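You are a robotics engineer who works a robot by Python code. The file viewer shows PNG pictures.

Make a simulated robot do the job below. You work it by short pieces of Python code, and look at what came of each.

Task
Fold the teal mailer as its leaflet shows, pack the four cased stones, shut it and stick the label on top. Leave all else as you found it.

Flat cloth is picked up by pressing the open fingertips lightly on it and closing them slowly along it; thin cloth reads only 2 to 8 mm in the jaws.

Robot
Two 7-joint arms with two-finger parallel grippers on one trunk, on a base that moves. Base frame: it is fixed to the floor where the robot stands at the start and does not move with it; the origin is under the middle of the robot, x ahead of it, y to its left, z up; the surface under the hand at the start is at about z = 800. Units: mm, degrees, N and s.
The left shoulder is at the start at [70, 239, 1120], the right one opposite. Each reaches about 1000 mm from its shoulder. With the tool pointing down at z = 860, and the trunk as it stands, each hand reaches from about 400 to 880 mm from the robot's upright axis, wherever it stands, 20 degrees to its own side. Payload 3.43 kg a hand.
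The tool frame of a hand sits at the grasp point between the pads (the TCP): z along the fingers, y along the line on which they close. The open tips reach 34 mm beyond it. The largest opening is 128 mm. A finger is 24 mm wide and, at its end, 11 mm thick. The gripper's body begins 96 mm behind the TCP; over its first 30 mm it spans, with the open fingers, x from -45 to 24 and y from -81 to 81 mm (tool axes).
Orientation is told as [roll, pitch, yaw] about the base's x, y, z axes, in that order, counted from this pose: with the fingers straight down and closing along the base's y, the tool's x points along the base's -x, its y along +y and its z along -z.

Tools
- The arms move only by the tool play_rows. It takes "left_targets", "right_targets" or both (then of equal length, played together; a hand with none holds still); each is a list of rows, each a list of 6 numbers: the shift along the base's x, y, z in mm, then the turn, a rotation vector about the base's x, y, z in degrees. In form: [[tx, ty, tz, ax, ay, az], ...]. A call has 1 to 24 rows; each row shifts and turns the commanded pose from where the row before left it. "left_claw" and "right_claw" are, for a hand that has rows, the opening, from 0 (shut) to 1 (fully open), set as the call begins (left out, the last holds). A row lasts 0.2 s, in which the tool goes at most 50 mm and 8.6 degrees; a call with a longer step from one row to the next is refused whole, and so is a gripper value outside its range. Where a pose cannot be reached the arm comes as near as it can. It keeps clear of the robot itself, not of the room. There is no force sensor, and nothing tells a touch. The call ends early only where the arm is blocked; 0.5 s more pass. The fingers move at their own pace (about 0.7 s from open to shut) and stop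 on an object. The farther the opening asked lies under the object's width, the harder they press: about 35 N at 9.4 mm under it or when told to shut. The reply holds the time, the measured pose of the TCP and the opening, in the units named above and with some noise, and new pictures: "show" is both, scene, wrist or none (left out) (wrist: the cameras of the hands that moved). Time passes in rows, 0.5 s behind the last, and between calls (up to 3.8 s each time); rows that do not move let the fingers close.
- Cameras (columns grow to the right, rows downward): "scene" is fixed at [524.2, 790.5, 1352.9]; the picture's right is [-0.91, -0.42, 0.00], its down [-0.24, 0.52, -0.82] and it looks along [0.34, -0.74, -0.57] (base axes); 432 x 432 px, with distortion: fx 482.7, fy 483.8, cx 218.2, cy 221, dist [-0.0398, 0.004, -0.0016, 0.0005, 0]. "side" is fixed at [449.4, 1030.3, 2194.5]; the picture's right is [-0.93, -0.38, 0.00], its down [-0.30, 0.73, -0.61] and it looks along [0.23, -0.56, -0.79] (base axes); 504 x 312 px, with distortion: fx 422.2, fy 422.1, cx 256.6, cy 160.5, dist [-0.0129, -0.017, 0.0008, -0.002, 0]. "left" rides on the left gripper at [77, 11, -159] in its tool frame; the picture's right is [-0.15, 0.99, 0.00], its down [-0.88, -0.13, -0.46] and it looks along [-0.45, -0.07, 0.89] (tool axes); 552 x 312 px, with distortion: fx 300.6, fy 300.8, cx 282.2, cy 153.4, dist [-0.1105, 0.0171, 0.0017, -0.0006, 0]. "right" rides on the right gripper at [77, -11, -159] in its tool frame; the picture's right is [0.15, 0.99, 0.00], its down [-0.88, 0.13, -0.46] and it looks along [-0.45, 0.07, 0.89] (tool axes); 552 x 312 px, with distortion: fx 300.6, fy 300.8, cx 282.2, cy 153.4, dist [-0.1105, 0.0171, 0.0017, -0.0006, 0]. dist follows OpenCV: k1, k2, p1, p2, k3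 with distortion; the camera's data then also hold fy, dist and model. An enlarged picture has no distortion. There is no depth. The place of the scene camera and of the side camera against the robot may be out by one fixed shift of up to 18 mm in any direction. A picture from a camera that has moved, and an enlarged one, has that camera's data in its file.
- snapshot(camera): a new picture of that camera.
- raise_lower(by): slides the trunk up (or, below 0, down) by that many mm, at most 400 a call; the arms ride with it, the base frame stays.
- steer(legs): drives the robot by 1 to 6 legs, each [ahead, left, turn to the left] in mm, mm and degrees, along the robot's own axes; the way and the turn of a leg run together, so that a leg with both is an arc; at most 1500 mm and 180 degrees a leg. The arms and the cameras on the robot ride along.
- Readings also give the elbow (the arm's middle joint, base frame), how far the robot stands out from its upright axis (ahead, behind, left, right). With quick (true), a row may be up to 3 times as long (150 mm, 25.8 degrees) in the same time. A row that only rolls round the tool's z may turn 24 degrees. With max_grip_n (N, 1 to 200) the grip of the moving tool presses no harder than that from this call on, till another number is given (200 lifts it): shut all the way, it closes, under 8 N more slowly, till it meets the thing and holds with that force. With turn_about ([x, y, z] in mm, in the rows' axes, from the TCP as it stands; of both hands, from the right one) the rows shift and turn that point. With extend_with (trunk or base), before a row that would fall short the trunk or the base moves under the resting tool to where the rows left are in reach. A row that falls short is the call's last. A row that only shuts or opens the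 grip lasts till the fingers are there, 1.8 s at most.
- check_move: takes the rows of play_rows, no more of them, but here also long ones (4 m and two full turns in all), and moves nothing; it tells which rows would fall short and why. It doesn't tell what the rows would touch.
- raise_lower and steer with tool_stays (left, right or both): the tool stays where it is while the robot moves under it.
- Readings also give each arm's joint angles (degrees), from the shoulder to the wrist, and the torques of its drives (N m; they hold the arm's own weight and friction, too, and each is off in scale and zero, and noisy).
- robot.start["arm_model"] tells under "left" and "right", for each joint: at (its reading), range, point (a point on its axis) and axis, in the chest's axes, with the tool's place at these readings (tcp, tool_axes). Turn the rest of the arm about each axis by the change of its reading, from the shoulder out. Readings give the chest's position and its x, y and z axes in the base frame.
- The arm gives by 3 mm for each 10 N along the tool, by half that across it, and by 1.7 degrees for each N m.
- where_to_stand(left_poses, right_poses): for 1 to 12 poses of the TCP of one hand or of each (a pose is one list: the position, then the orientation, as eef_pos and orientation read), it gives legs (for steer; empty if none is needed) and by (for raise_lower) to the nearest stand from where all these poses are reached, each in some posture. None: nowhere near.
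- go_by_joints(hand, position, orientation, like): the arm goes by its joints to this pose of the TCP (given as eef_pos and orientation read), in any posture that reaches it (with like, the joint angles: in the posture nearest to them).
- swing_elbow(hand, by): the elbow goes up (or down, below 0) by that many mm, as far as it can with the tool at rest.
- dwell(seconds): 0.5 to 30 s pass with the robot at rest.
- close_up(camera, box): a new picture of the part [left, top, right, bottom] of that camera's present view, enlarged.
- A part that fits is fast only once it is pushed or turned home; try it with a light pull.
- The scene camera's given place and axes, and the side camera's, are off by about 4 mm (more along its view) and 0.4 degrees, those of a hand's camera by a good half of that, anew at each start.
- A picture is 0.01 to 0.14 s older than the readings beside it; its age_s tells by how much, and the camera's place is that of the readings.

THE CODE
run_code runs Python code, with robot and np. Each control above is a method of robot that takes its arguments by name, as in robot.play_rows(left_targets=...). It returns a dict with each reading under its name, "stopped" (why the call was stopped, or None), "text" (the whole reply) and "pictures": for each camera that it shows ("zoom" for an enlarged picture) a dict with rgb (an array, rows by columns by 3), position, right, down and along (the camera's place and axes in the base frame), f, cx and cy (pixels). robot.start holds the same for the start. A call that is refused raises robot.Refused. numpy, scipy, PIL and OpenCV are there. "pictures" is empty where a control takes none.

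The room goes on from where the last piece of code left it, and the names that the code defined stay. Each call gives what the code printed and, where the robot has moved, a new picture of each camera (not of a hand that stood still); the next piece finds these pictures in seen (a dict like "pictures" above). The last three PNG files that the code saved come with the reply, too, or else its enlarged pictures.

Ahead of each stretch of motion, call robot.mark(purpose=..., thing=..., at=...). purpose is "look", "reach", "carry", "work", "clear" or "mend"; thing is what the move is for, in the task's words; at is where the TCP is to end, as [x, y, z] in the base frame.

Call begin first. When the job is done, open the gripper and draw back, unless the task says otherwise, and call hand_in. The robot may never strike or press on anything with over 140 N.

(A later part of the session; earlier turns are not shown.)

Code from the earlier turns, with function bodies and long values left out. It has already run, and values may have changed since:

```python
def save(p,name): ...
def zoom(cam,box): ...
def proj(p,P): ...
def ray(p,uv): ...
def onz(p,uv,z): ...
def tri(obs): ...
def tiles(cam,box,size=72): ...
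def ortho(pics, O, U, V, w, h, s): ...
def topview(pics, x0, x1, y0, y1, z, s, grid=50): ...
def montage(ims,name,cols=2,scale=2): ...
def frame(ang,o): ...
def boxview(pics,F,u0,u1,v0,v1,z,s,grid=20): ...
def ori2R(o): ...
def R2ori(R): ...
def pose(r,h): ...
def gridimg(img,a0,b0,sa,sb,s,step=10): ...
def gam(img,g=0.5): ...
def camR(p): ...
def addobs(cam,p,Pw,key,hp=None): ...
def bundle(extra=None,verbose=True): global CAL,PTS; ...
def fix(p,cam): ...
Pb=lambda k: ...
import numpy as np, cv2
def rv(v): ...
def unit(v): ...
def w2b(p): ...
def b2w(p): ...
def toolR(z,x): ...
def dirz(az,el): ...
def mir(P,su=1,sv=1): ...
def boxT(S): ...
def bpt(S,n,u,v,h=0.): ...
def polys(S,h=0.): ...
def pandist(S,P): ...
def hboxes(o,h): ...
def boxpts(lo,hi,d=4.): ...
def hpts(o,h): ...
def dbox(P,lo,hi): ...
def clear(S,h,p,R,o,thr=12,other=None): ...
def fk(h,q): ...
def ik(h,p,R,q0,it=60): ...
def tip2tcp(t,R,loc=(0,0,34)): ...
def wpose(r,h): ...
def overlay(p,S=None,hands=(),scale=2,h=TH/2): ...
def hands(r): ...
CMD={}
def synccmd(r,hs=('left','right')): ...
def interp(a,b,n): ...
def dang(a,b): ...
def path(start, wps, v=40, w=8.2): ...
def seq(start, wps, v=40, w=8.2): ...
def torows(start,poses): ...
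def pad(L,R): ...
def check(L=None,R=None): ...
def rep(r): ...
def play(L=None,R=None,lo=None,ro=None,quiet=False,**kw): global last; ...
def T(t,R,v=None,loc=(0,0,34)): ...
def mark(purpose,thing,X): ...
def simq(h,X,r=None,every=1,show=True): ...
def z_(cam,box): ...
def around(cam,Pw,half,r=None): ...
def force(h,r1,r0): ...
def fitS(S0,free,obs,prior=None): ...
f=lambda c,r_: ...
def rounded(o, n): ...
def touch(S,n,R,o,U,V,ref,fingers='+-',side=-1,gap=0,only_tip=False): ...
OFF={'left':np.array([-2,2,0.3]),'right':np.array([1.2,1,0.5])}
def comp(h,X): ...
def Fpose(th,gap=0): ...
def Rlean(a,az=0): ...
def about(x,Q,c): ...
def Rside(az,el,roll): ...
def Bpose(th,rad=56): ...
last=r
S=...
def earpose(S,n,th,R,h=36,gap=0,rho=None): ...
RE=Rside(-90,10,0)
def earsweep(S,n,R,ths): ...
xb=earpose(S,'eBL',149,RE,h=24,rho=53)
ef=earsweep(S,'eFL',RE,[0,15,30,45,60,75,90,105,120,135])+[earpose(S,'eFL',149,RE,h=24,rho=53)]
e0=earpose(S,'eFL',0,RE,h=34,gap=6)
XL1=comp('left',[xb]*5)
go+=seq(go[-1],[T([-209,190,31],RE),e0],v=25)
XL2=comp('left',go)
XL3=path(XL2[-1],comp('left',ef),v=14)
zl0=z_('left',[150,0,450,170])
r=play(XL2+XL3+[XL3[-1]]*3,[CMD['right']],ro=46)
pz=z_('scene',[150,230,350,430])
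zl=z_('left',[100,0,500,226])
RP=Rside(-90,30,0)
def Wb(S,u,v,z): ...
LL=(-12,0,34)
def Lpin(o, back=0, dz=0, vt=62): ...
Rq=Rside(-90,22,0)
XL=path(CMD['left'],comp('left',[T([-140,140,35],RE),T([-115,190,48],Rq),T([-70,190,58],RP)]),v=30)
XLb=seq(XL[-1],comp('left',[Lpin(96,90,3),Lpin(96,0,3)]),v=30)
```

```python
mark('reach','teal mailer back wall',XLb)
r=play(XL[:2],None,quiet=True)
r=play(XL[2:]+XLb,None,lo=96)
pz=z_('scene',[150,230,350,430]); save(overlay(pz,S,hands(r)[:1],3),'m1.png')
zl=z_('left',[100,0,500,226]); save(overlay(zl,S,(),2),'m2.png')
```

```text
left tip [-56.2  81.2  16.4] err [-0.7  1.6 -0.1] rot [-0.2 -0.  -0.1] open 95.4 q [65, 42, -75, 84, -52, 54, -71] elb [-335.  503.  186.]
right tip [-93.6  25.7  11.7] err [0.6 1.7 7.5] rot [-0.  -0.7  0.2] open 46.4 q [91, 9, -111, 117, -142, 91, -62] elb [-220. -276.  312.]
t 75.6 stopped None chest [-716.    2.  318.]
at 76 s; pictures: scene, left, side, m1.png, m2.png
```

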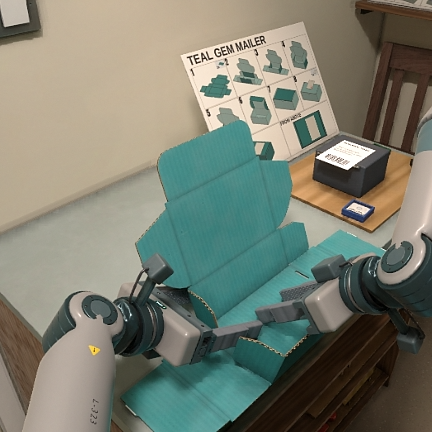

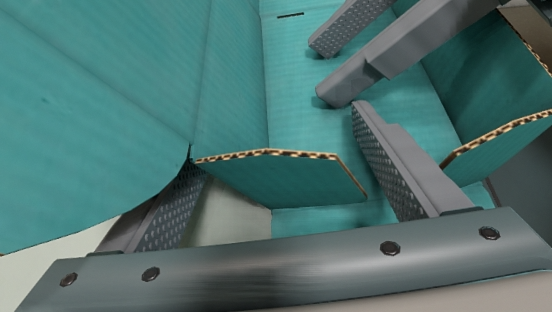

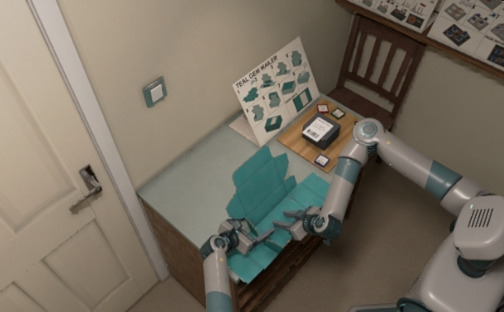

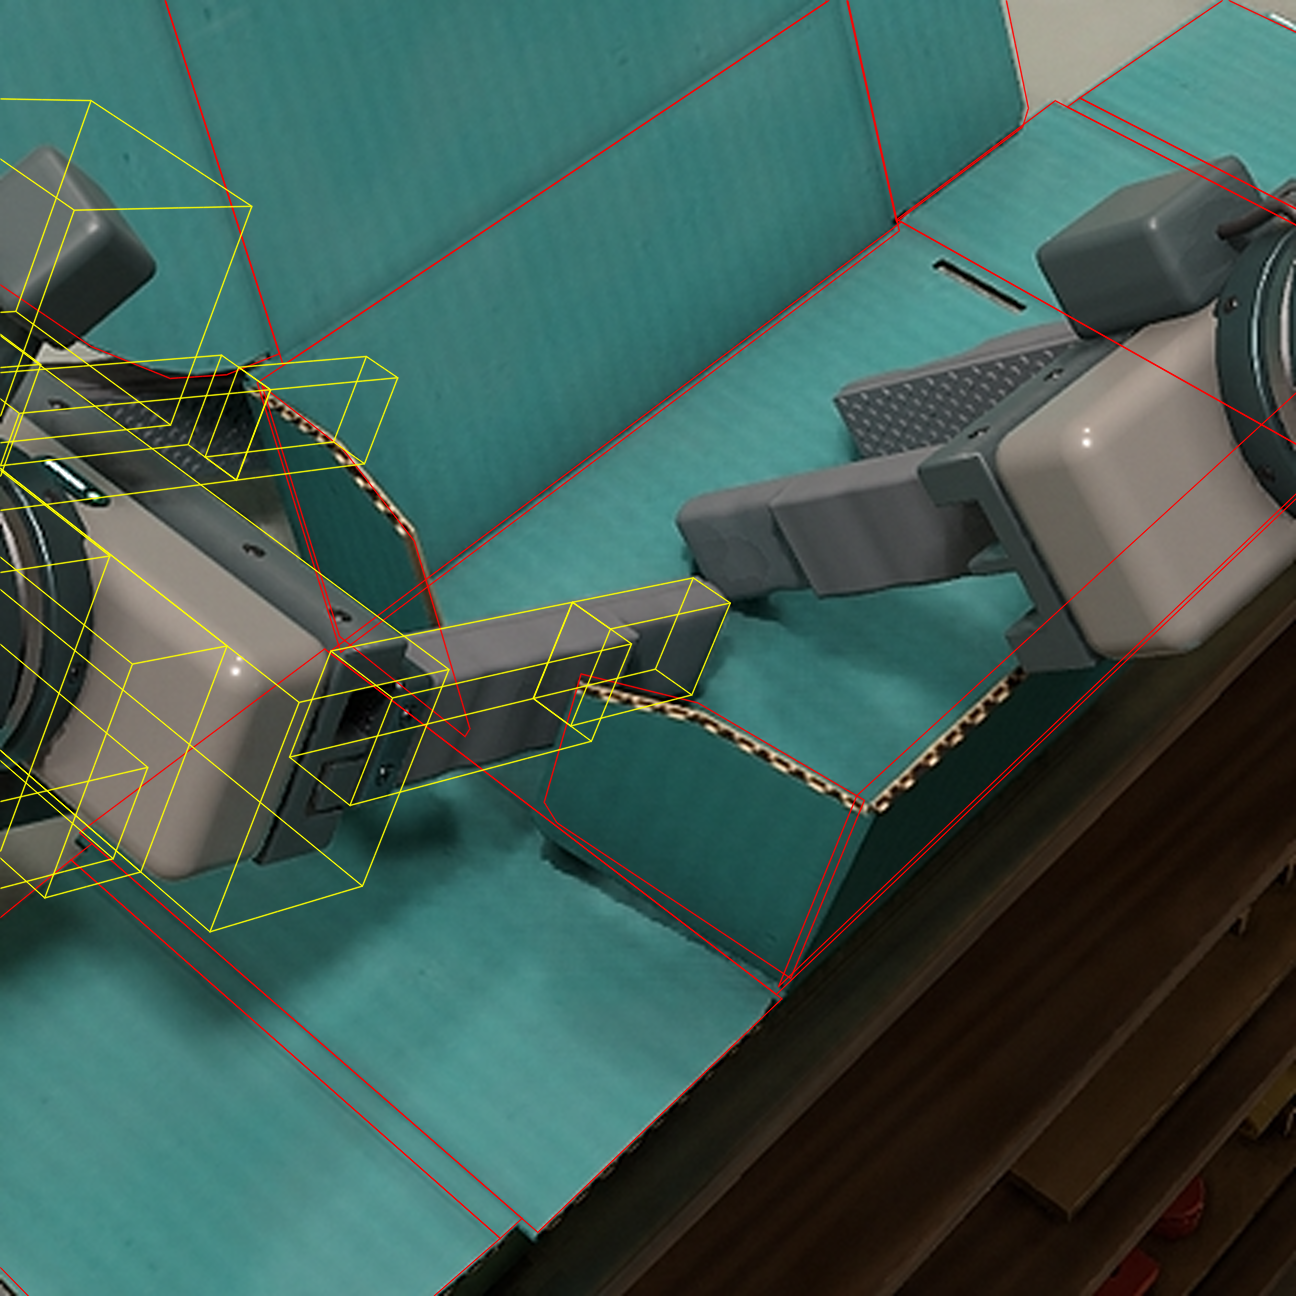

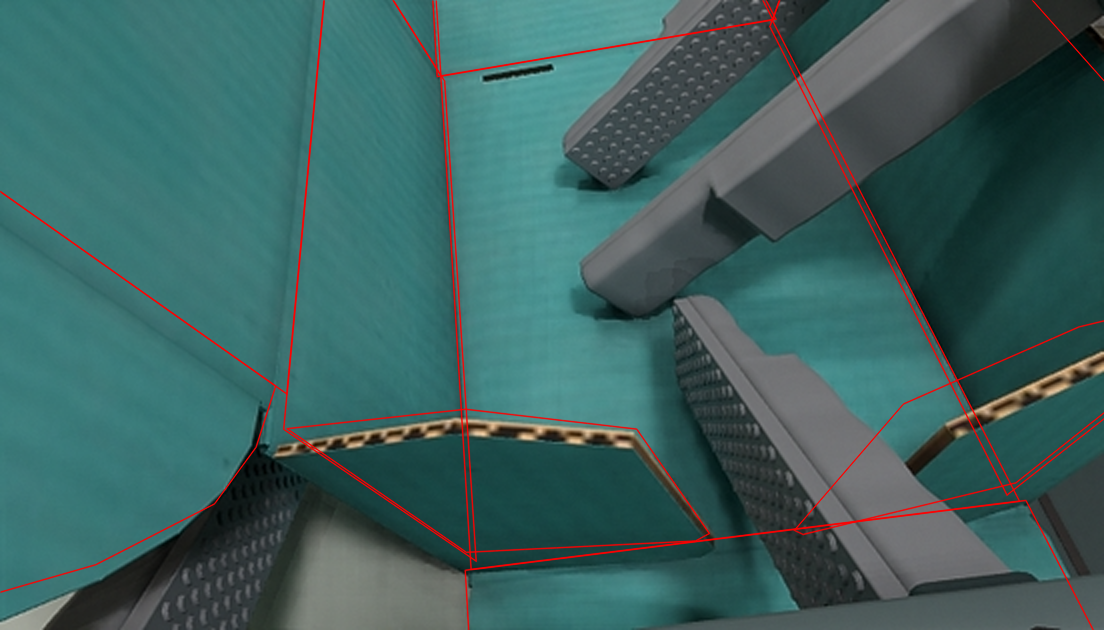

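```python
p0,_=CMD['left']
mark('work','teal mailer back wall',[(p0+[-17.6,0,-8],RP)])
for du,o in((-8,85),(-13.5,75)):
    r=play([(p0+[du,0,0],RP)],None,lo=o,quiet=True)
lfree=r
r=play([(p0+[-17.8,0,0],RP),(p0+[-17.8,0,-2],RP),(p0+[-17.8,-1.2,-8.5],RP)],None,lo=65.5)
print(force('left',r,lfree))
S.update(B=88,F=77)
pz=z_('scene',[130,100,400,400]); save(overlay(pz,S,(),3),'m1.png')
zl=z_('left',[100,0,500,226]); save(overlay(zl,S,(),2),'m2.png')
```

```text
left tip [-75.6  79.8  13.2] err [-2.5  1.4  5.1] rot [-0.4  0.1  0.2] open 65.5 q [64, 44, -75, 88, -53, 52, -70] elb [-350.  513.  187.]
right tip [-93.9  25.7  11.7] err [0.3 1.7 7.5] rot [-0.  -0.7  0.2] open 46.4 q [91, 9, -111, 117, -142, 91, -62] elb [-220. -276.  312.]
t 78.2 stopped None chest [-717.    3.  317.]
[ 1.2 -0.7 -9.3]
at 78 s; pictures: scene, left, side, m1.png, m2.png
```

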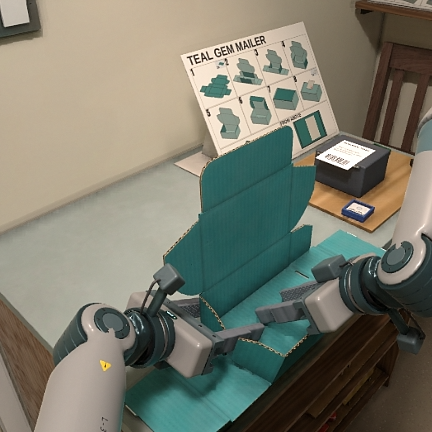

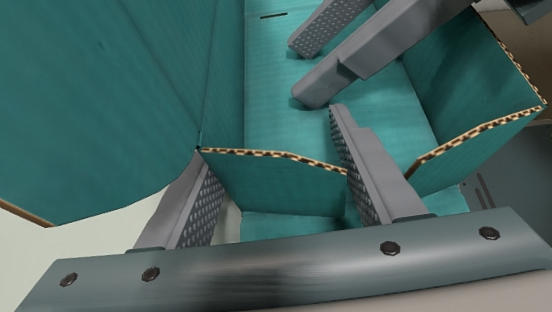

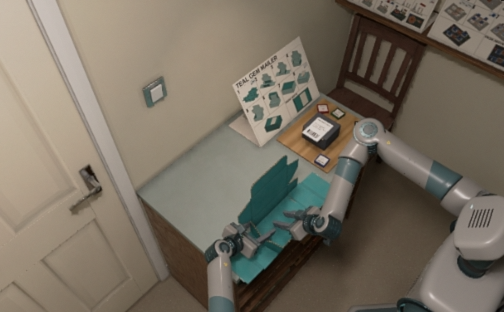

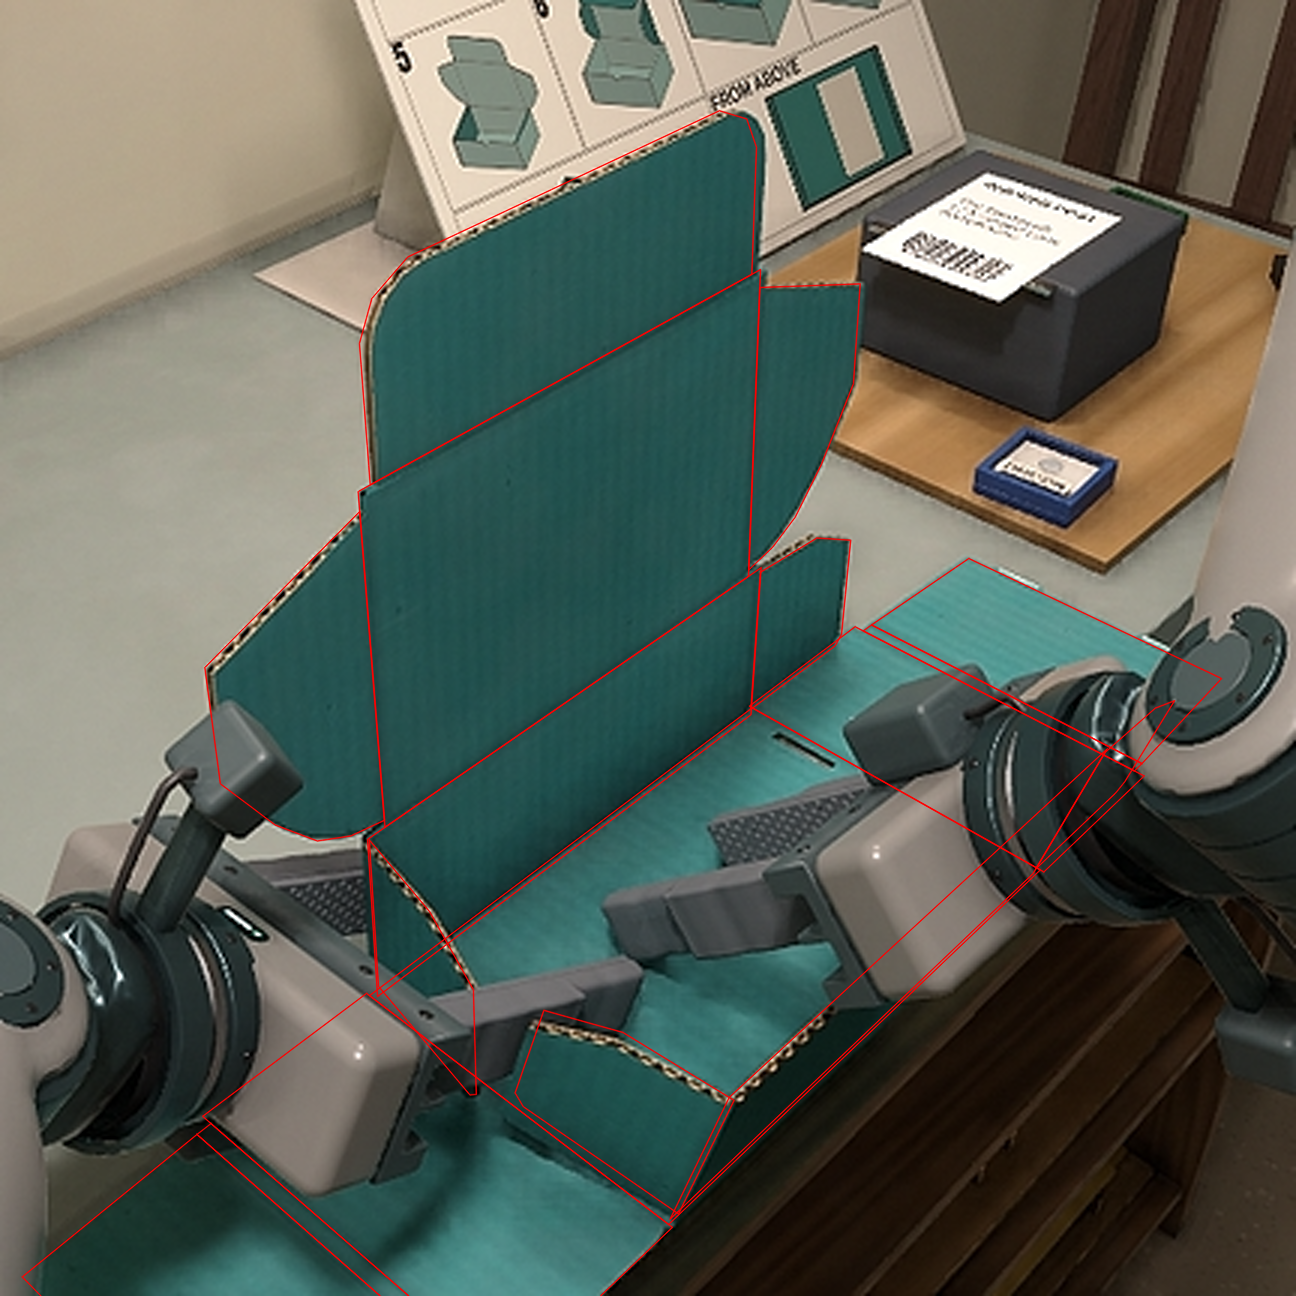

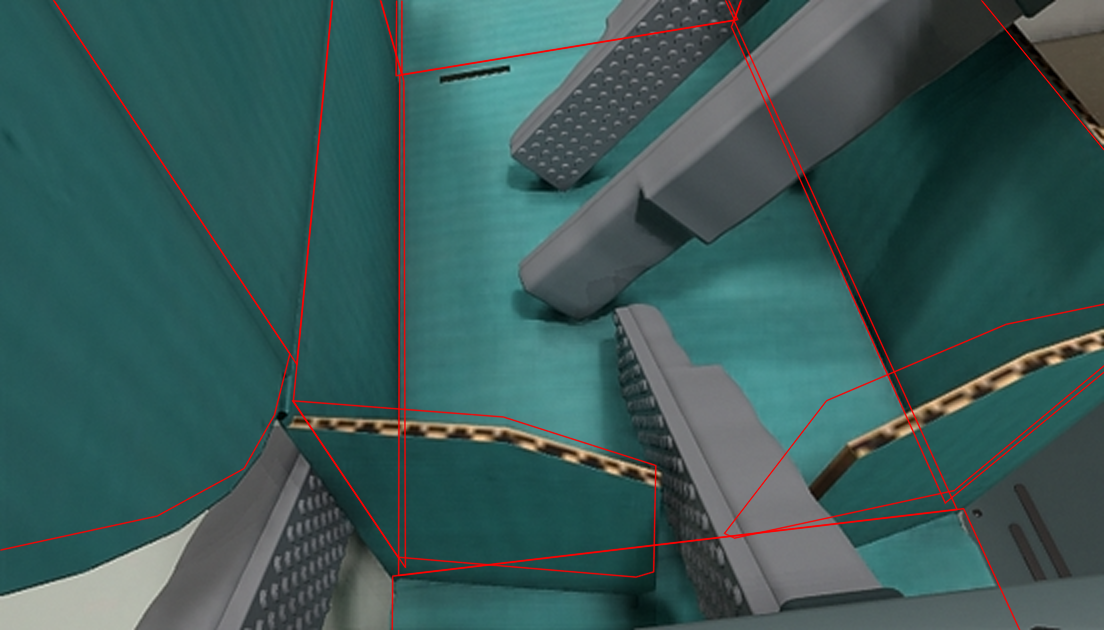

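```python
S.update(B=88.5,eBL=76,eFL=75,F=77)
RR=toolR(dirz(80,46),[-1,0,0])
OFF['right']=np.array([0.8,1.2,0.8])
def earsweepR(S,n,R,ths,h0=30,h1=24): return [earpose(S,n,th,R,h=np.interp(th,[0,90],[h0,h1]),rho=np.interp(th,[0,30,90,149],[38,40,42,50])) for th in ths]
THS=[0,15,30,45,60,75,90,105,120,135,150]
lp=('left',)+wpose(last,'left')+(65,)
for n in('eBR','eFR'):
    for th,x in list(zip(THS,earsweepR(S,n,RR,THS)))[::2]:
        print(n,th,(x[0]+x[1][:,2]*34).round(0),clear(dict(S,**{n:th}),'right',*x,0,thr=8,other=lp))
e0=earpose(S,'eBR',0,RR,h=30,gap=6,rho=38); t0=e0[0]+RR[:,2]*34; print(t0)
I=interp(CMD['right'],(0,RR),4)
goR=path(CMD['right'],[T([-97,20,28],I[0][1],20),T([-95,-50,45],I[1][1]),T([-85,-130,45],I[2][1]),T([-62,-168,38],RR),T([-28,-166,33],RR)],v=35)
goR+=seq(goR[-1],[T([-26,-145,32],RR),e0],v=26)
for x in goR: print((x[0]+x[1][:,2]*34).round(0),clear(S,'right',*x,20,thr=6,other=lp))
check(R=goR+earsweepR(S,'eBR',RR,THS)); simq('right',goR,every=3)
```

```text
eBR 0 [ -26. -118.   31.] [('tip+', 'eBR', 0.0), ('tip-', 'eBR', 0.1)]
eBR 30 [ -51. -123.   30.] [('tip+', 'eBR', -0.7), ('tip-', 'eBR', 3.5)]
eBR 60 [ -73. -113.   28.] [('tip+', 'eBR', -1.4), ('tip-', 'eBR', 5.7)]
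eBR 90 [-86. -89.  26.] [('tip+', 'eBR', -1.4), ('tip-', 'eBR', 6.3)]
eBR 120 [-90. -67.  27.] [('tip+', 'eBR', -1.3), ('tip-', 'eBR', 5.3)]
eBR 150 [-81. -44.  26.] [('tip+', 'eBR', -0.9), ('tip-', 'eBR', 2.8)]
eFR 0 [-202. -118.   27.] [('tip+', 'eFR', -0.1), ('tip-', 'eFR', 1.5)]
eFR 30 [-179. -122.   30.] [('tip+', 'eFR', -0.9), ('tip-', 'eFR', 4.5)]
eFR 60 [-157. -111.   33.] [('tip+', 'eFR', -1.3), ('tip-', 'eFR', 6.3)]
eFR 90 [-143.  -89.   34.] [('tip+', 'eFR', -1.4), ('tip-', 'eFR', 6.3)]
eFR 120 [-139.  -68.   35.] [('tip+', 'eFR', -1.4), ('tip-', 'eFR', 4.7)]
eFR 150 [-148.  -44.   33.] [('tip+', 'eFR', -0.7), ('tip-', 'eFR', 1.8)]
[ -20.05 -118.32   30.75]
[-96.  22.  16.] [('tip-', 'base', 3.6)]
[-97.  18.  29.] []
[-96. -11.  35.] []
[-95. -40.  42.] []
[-93. -70.  45.] []
[-89. -99.  45.] []
[ -85. -129.   45.] []
[ -73. -149.   41.] []
[ -60. -168.   38.] []
[ -28. -166.   33.] []
[ -26. -145.   32.] [('tip+', 'eBR', 2.3)]
[ -23. -132.   31.] [('tip+', 'eBR', 4.1)]
[ -20. -118.   31.] []
right 24 every row is in reach
0 [  93.   14. -110.  118. -138.   82.  -64.] 0.0 0.0 [-228. -313.  328.]
3 [  90.   35.  -99.  120. -125.   63.  -83.] 0.0 0.0 [-281. -457.  311.]
6 [  84.   51.  -91.  111.  -95.   49. -117.] 0.0 0.0 [-355. -548.  288.]
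9 [  71.   47.  -73.   86.  -71.   61. -148.] 0.0 0.0 [-349. -528.  222.]
12 [  67.   41.  -66.   86.  -78.   64. -143.] 0.0 0.0 [-329. -495.  195.]
at 78 s; pictures: scene, side
```

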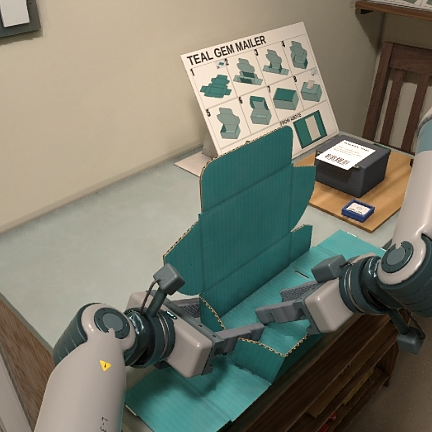

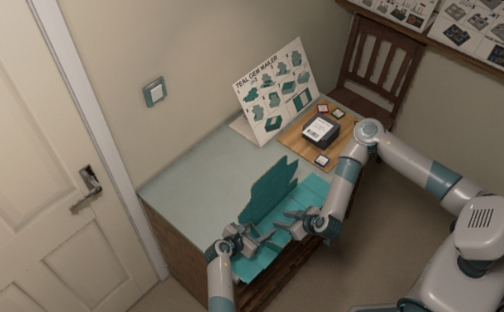

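```python
goR=path(CMD['right'],comp('right',[T([-96,22,28],I[0][1],20),T([-95,-50,45],I[1][1]),T([-85,-130,45],I[2][1]),T([-62,-169,38],RR),T([-25,-168,33],RR)]),v=35)
goR+=seq(goR[-1],comp('right',[T([-21,-145,32],RR),e0]),v=27)
sw=path(goR[-1],comp('right',earsweepR(S,'eBR',RR,THS)),v=14)
XL=[(CMD['left'][0]+[0,-0.3,-2.5],RP)]
mark('reach','teal mailer ears',goR)
r=play(XL,goR,ro=0,quiet=True)
mark('work','teal mailer ears',sw)
r=play(None,sw+[sw[-1]]*4)
pz=z_('scene',[200,170,400,370]); save(overlay(pz,dict(S,eBR=148),(),3),'m1.png')
```

```text
left tip [-75.   78.6  13.9] err [-1.8  0.6  8. ] rot [-0.9  0.6  0.3] open 65.7 q [63, 44, -74, 87, -53, 52, -71] elb [-350.  511.  180.]
right tip [-82.  -43.6  26.9] err [0.2 1.4 1.3] rot [0.1 0.1 0. ] open 0.1 q [86, 42, -100, 101, -73, 38, -129] elb [-309. -498.  294.]
t 84.8 stopped None chest [-716.    1.  324.]
at 85 s; pictures: scene, right, side, m1.png
```

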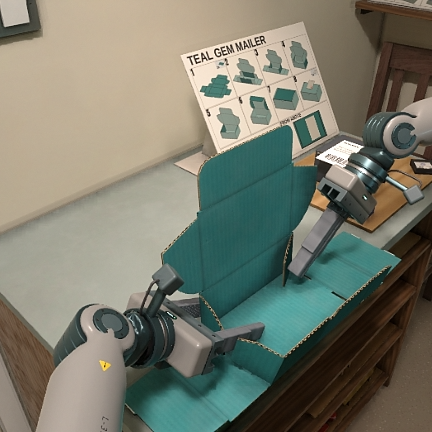

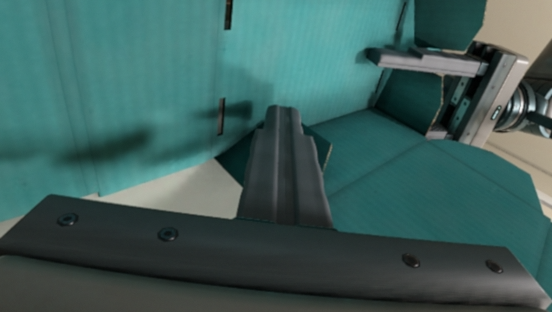

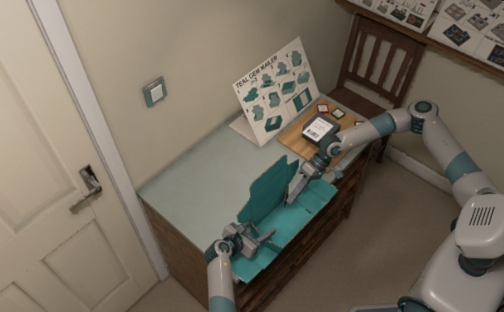

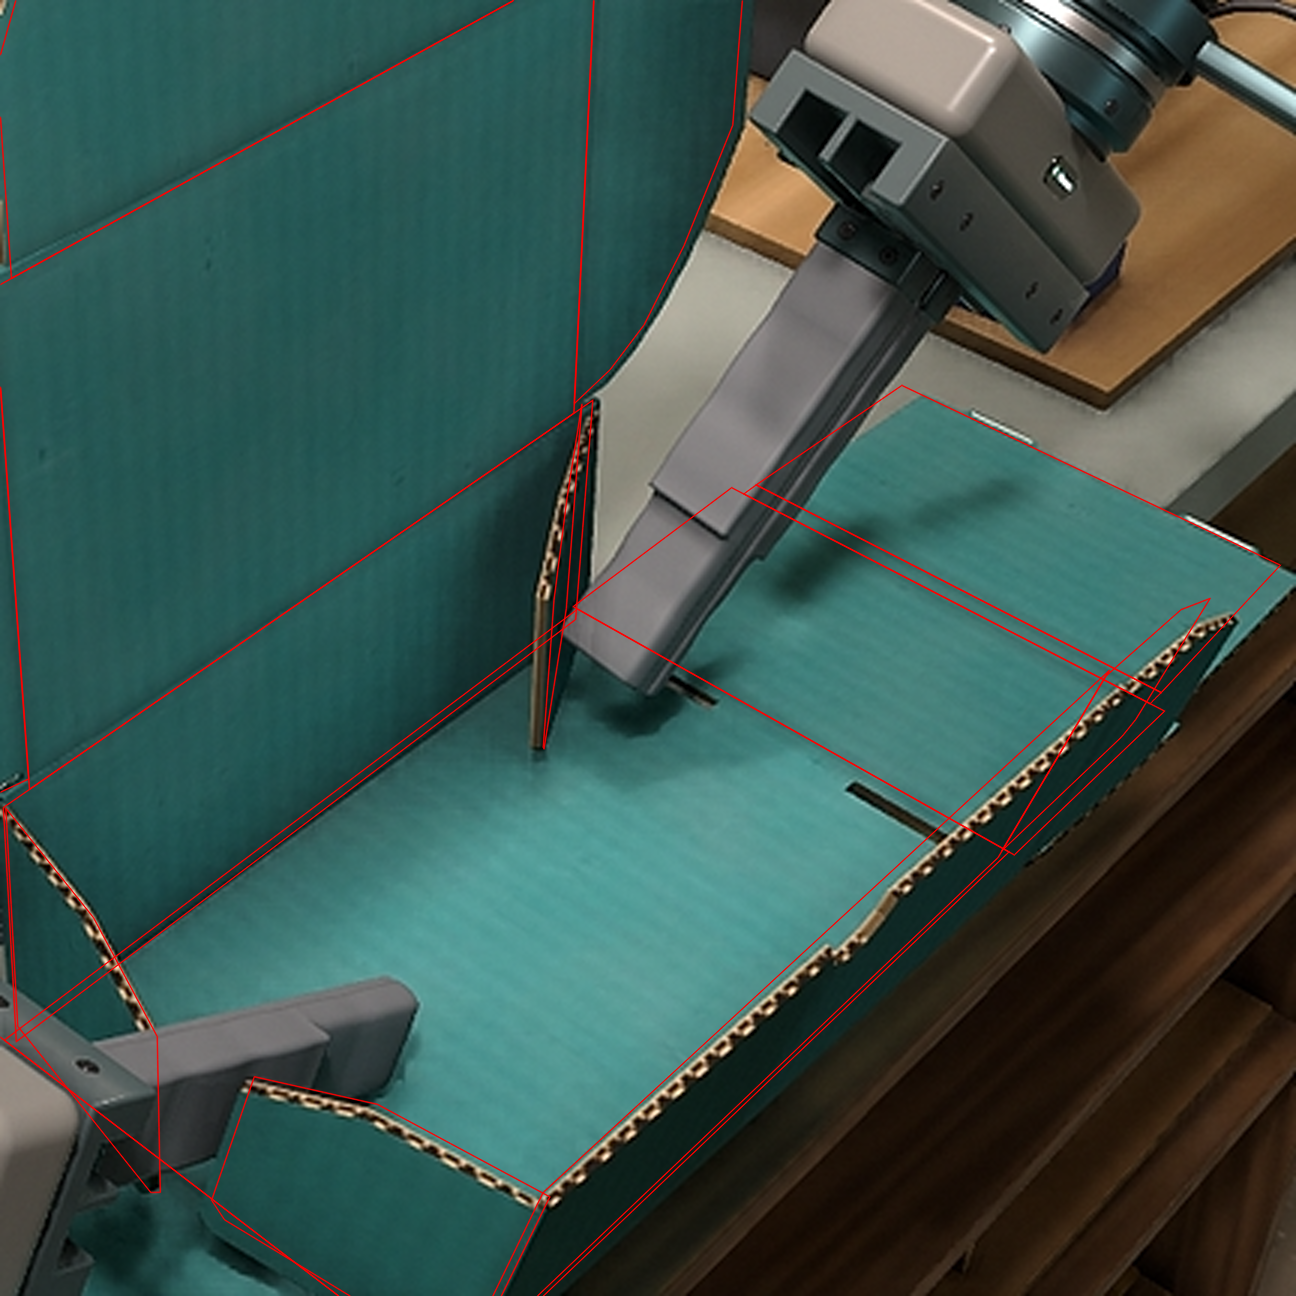

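```python
S=fitS(S,['u','v','yaw','F'],[(pz,f(921,395),'iR',61.2,-260,1.4),(pz,f(1296,573),'iR',-61.2,-260,1.4),(pz,f(851,782),'base',-21,-104.5,1.4),(pz,f(1235,618),'eFR',-122,-168,0),(pz,f(545,1204),'F',-140,106,0),(pz,f(597,400),'B',140,-106,0),(pz,f(829,951),'F',-140,10.5,0)])
e0=earpose(S,'eFR',0,RR,h=30,gap=6,rho=38); t0=e0[0]+RR[:,2]*34; print(t0)
goR=path(CMD['right'],comp('right',[T([-88,-85,28],RR),T([-115,-150,30],RR),T([-170,-171,28],RR),T([t0[0]-1,-168,27],RR)]),v=32)
goR+=seq(goR[-1],comp('right',[T([t0[0]-2,-145,27],RR),e0]),v=27)
for x in goR: print((x[0]+x[1][:,2]*34).round(0),clear(dict(S,eBR=148),'right',*x,0,thr=6,other=lp))
sw=path(goR[-1],comp('right',earsweepR(S,'eFR',RR,THS)),v=14); check(R=goR+sw)
mark('reach','teal mailer ears',goR)
r=play(None,goR,quiet=True)
mark('work','teal mailer ears',sw)
r=play(None,sw+[sw[-1]]*4)
pz=z_('scene',[200,170,400,370]); save(overlay(pz,dict(S,eBR=78,eFR=148),(),3),'m1.png')
```

```text
{'u': -112.5, 'v': 26.3, 'yaw': -1.4, 'F': 75.5} res [0.8 1.3 1.  1.  0.7 0.7 0.9]
[-213.29 -114.98   24.55]
[-87. -75.  27.] []
[ -96. -105.   28.] []
[-108. -133.   29.] []
[-126. -155.   29.] []
[-155. -166.   28.] []
[-184. -171.   27.] []
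[-215. -169.   26.] []
[-216. -146.   26.] []
[-215. -131.   25.] []
[-214. -116.   24.] []
right 20 every row is in reach
left tip [-74.8  78.7  13.9] err [-1.6  0.7  8. ] rot [-0.9  0.5  0.3] open 65.6 q [63, 43, -74, 87, -53, 52, -71] elb [-351.  511.  186.]
right tip [-151.1  -41.5   34.9] err [1.1 1.7 1.8] rot [ 0.1  0.  -0.1] open 0.1 q [87, 46, -102, 115, -86, 35, -114] elb [-331. -523.  301.]
t 90.3 stopped None chest [-716.    1.  325.]
at 90 s; pictures: scene, right, side, m1.png
```

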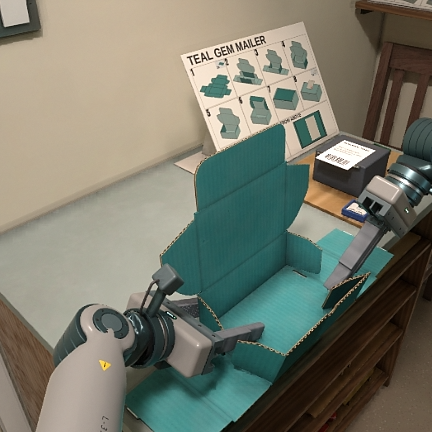

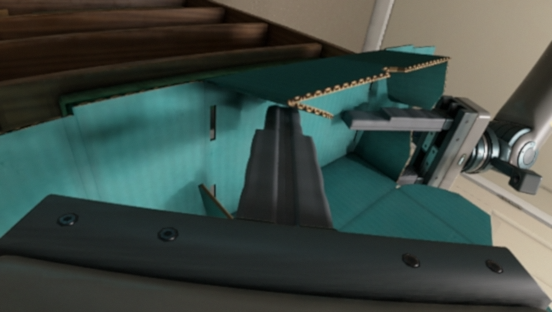

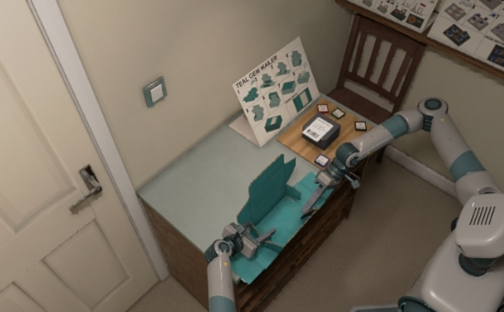

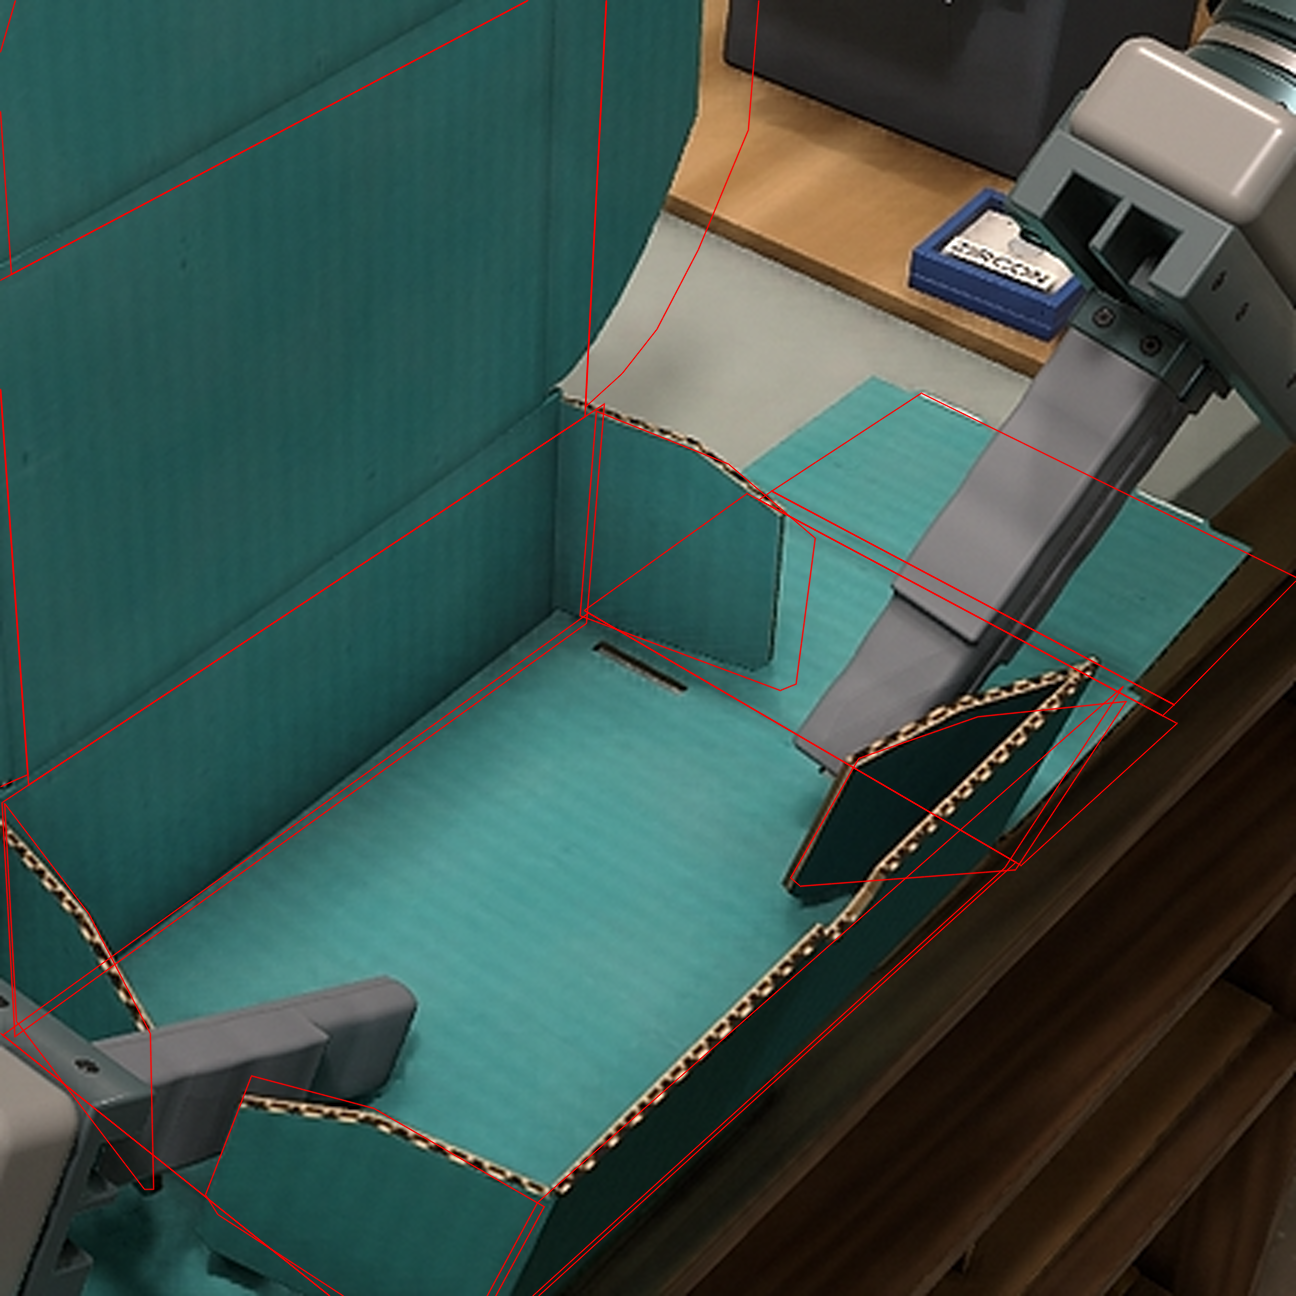

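```python
S=fitS(dict(S,eBR=78,eFR=150),['u','v','yaw','F','B','eBR'],[(pz,f(875,377),'iR',61.2,-260,1.4),(pz,f(1251,550),'iR',-61.2,-260,1.4),(pz,f(597,643),'base',49.5,-104.5,1.4),(pz,f(687,686),'base',21.5,-104.5,1.4),(pz,f(1097,660),'F',-140,-106,0),(pz,f(558,1193),'F',-140,106,0),(pz,f(560,391),'B',140,-106,0),(pz,f(822,929),'F',-140,10.5,0),(pz,f(783,512),'eBR',122,-168,0)])
S['eFR']=78
OP=70
def sideS(S,s,th,g): return dict(S,**{'o'+s:th,'s'+s:g/2,'i'+s:g/2})
def Rroll(S,s,el,daz=0):
    sg=1 if s=='R' else -1
    return rv([0,0,S['yaw']])@toolR(dirz(sg*(90-daz),el),[-1,0,0])
def sidepose(S,s,th,g,el,ub,rho=50,daz=0,gap=0,o=None):
    o=o or OP; sg=1 if s=='R' else -1
    return touch(sideS(S,s,th,g),'i'+s,Rroll(S,s,el,daz),o,ub,-sg*(188.7+rho),(0,sg*(o/2+9),32),'+' if s=='R' else '-',gap=gap)
ub0=(-153-bpt(S,'iR',0,-240)[0]); print(ub0)
plan=[(0,0,50,ub0,8),(8,6,50,ub0,8),(18,12,51,ub0,8),(30,15,52,ub0,7),(42,15,54,ub0+6,5),(54,15,56,ub0+16,3),(66,15,58,ub0+26,1),(76,15,60,-10,0),(86,15,62,-8,0)]
lp=('left',)+wpose(last,'left')+(65,)
P1=[sidepose(S,'R',th,g,el,ub,daz=dz) for th,g,el,ub,dz in plan]
for q,x in zip(plan,P1): print(q[:2],(x[0]+x[1][:,2]*34).round(0),clear(sideS(S,'R',q[0],q[1]),'right',*x,OP,thr=6,other=lp))
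x0=sidepose(S,'R',0,0,50,ub0,daz=8,gap=8); xa=(x0[0]-x0[1][:,2]*52,x0[1])
goR=path(CMD['right'],comp('right',[T([-145,-90,38],RR),T([-150,-190,35],RR),(xa[0]+[0,0,8],xa[1])]),v=38)
goR+=seq(goR[-1],comp('right',[x0]),v=20)
for i,x in enumerate(goR): print((x[0]+x[1][:,2]*34).round(0),clear(dict(S,eFR=150),'right',x[0]+OFF['right'],x[1],OP if i>2 else 0,thr=6,other=lp))
check(R=goR+P1)
```

```text
{'u': -109.5, 'v': 26.6, 'yaw': 1.3, 'F': 77.2, 'B': 86.8, 'eBR': 77.5} res [0.9 0.2 1.2 0.4 0.3 0.8 0.1 0.6 0. ]
-48.944960057467526
(0, 0) [-152. -246.  -58.] [('tip+', 'iR', -0.9), ('tip+', 'table', 4.5), ('body', 'table', -0.4)]
(8, 6) [-152. -248.  -24.] [('tip+', 'iR', -0.3), ('tip+', 'table', 3.7), ('tip-', 'table', 4.7), ('fin-', 'table', 5.8)]
(18, 12) [-152. -241.   13.] [('tip+', 'iR', -0.3), ('tip-', 'table', 2.4)]
(30, 15) [-153. -225.   45.] [('tip+', 'iR', -0.0)]
(42, 15) [-147. -206.   68.] [('tip+', 'iR', -0.3)]
(54, 15) [-138. -185.   86.] [('tip+', 'iR', -0.8)]
(66, 15) [-128. -161.   99.] [('tip+', 'iR', -1.3)]
(76, 15) [-116. -139.  106.] [('tip+', 'iR', -1.2)]
(86, 15) [-114. -118.  109.] [('tip+', 'iR', -1.2)]
[-147.  -79.   36.] []
[-147. -114.   37.] []
[-149. -150.   35.] []
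[-151. -185.   34.] [('tip-', 'iR', -0.4), ('tip-', 'table', 4.6)]
[-153. -217.   19.] [('tip-', 'table', 2.6)]
[-155. -249.   -0.] [('tip-', 'table', 4.6)]
[-157. -280.  -19.] []
[-155. -269.  -35.] [('tip+', 'iR', 0.8)]
[-154. -258.  -51.] [('tip+', 'iR', 2.5), ('tip+', 'table', 5.2), ('body', 'table', 4.2)]
[-153. -247.  -67.] [('tip+', 'iR', 4.2), ('tip+', 'table', 5.3), ('fin+', 'iR', 1.3), ('body', 'table', -0.4)]
right 19 every row is in reach
at 90 s; pictures: scene, side
```

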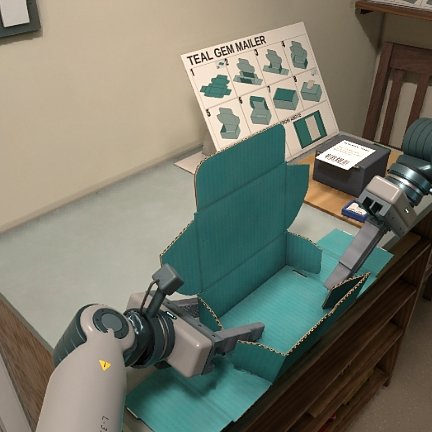

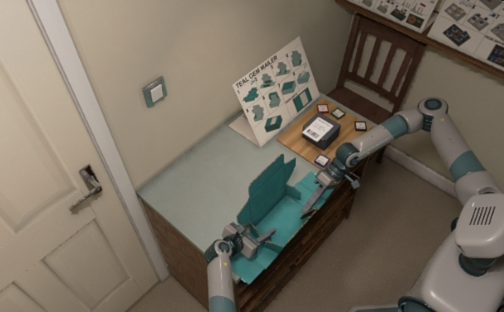

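```python
def Rroll(S,s,el,daz=0):
    sg=1 if s=='R' else -1
    return rv([0,0,S['yaw']-sg*daz])@toolR(dirz(sg*90,el),[-1,0,0])
ub0=-54
plan=[(0,0,50,ub0,7),(8,6,50,ub0,7),(18,12,51,ub0,7),(30,15,52,ub0+2,6),(42,15,54,ub0+10,4),(54,15,56,ub0+20,2),(66,15,58,ub0+32,1),(76,15,60,-12,0),(84,15,62,-8,0)]
P1=[sidepose(S,'R',th,g,el,ub,daz=dz) for th,g,el,ub,dz in plan]
for q,x in zip(plan,P1): print(q[:2],(x[0]+x[1][:,2]*34).round(0),clear(sideS(S,'R',q[0],q[1]),'right',*x,OP,thr=8,other=lp))
x0=sidepose(S,'R',0,0,50,ub0,daz=7,gap=8); xa=(x0[0]+[-30,0,0],x0[1])
g1=path(CMD['right'],comp('right',[T([-146,-90,38],RR),T([-165,-160,36],RR)]),v=42)
g2=path(g1[-1],comp('right',[T([-192,-200,12],x0[1]),xa]),v=40)+comp('right',[(x0[0]+[-14,0,0],x0[1]),x0])
for i,x in enumerate(g1+g2): print((x[0]+x[1][:,2]*34).round(0),clear(dict(S,eFR=150),'right',x[0]+OFF['right'],x[1],OP if i>=len(g1) else 0,thr=8,other=lp))
check(R=g1+g2+P1)
```

```text
(0, 0) [-161. -246.  -57.] [('tip+', 'iR', -0.4)]
(8, 6) [-161. -248.  -24.] [('tip+', 'iR', -0.0)]
(18, 12) [-161. -241.   13.] [('tip+', 'iR', -0.6)]
(30, 15) [-159. -225.   44.] [('tip+', 'iR', 0.0)]
(42, 15) [-151. -207.   68.] [('tip+', 'iR', -0.3)]
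(54, 15) [-140. -186.   86.] [('tip+', 'iR', -0.8)]
(66, 15) [-128. -161.   99.] [('tip+', 'iR', -1.3)]
(76, 15) [-118. -140.  106.] [('tip+', 'iR', -1.2)]
(84, 15) [-114. -122.  109.] [('tip+', 'iR', -1.2)]
[-148.  -83.   37.] []
[-155. -122.   36.] []
[-166. -161.   35.] []
[-184. -189.   19.] [('tip-', 'iR', 6.7)]
[-193. -211.   -5.] []
[-192. -229.  -36.] []
[-192. -247.  -66.] []
[-176. -247.  -66.] [('tip+', 'iR', 4.6), ('fin+', 'iR', 3.2)]
[-162. -247.  -66.] [('tip+', 'iR', 3.5), ('fin+', 'iR', 2.6)]
right 18 every row is in reach
at 90 s; pictures: scene, side
```

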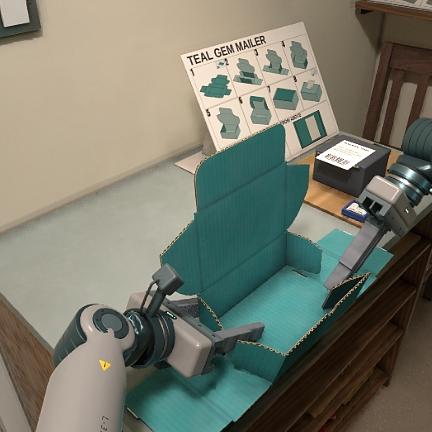

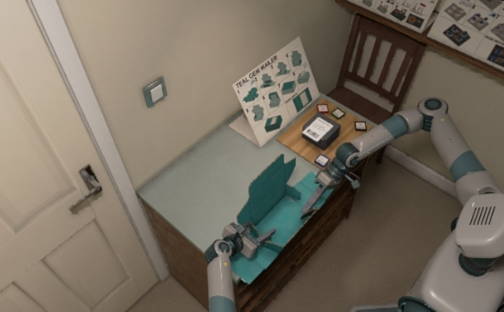

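```python
x0=sidepose(S,'R',0,0,50,ub0,rho=56,daz=7,gap=9); xa=(x0[0]+[-30,0,0],x0[1])
g1=path(CMD['right'],comp('right',[T([-146,-90,38],RR),T([-170,-160,38],RR)]),v=42)
g2=path(g1[-1],comp('right',[T([-196,-200,14],x0[1]),xa]),v=40)+comp('right',[(x0[0]+[-14,0,0],x0[1]),x0])
P1[0]=sidepose(S,'R',0,0,50,ub0,rho=55,daz=7); P1[1]=sidepose(S,'R',8,6,50,ub0,rho=52,daz=7)
mark('reach','teal mailer right side wall',g2)
play(None,g1,quiet=True); r=play(None,g2,ro=OP)
sw=path(CMD['right'],comp('right',P1[:6]),v=22)
mark('work','teal mailer right side wall',P1)
r=play(None,sw)
pz=z_('scene',[200,140,420,360]); save(overlay(pz,sideS(S,'R',54,15),(),3),'m1.png')
```

```text
left tip [-75.3  78.2  13.9] err [-2.   0.3  8. ] rot [-1.   0.7  0.2] open 65.6 q [62, 43, -74, 86, -53, 52, -72] elb [-349.  512.  186.]
right tip [-162.1 -251.5  -58.6] err [-0.2  1.2  1.4] rot [ 0.1 -0.2  0.2] open 69.5 q [75, 64, -98, 102, -64, 45, -154] elb [-441. -608.  271.]
t 93.3 stopped None chest [-715.    1.  333.]
left tip [-74.9  78.3  13.8] err [-1.7  0.4  7.9] rot [-1.   0.7  0.3] open 65.7 q [63, 43, -74, 86, -53, 52, -71] elb [-350.  512.  183.]
right tip [-140.5 -185.4   85.8] err [0.3 1.5 0.8] rot [-0.2  0.1 -0.1] open 69.9 q [92, 56, -96, 107, -67, 60, -135] elb [-383. -576.  340.]
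t 95.3 stopped None chest [-716.   -0.  329.]
at 95 s; pictures: scene, right, side, m1.png
```

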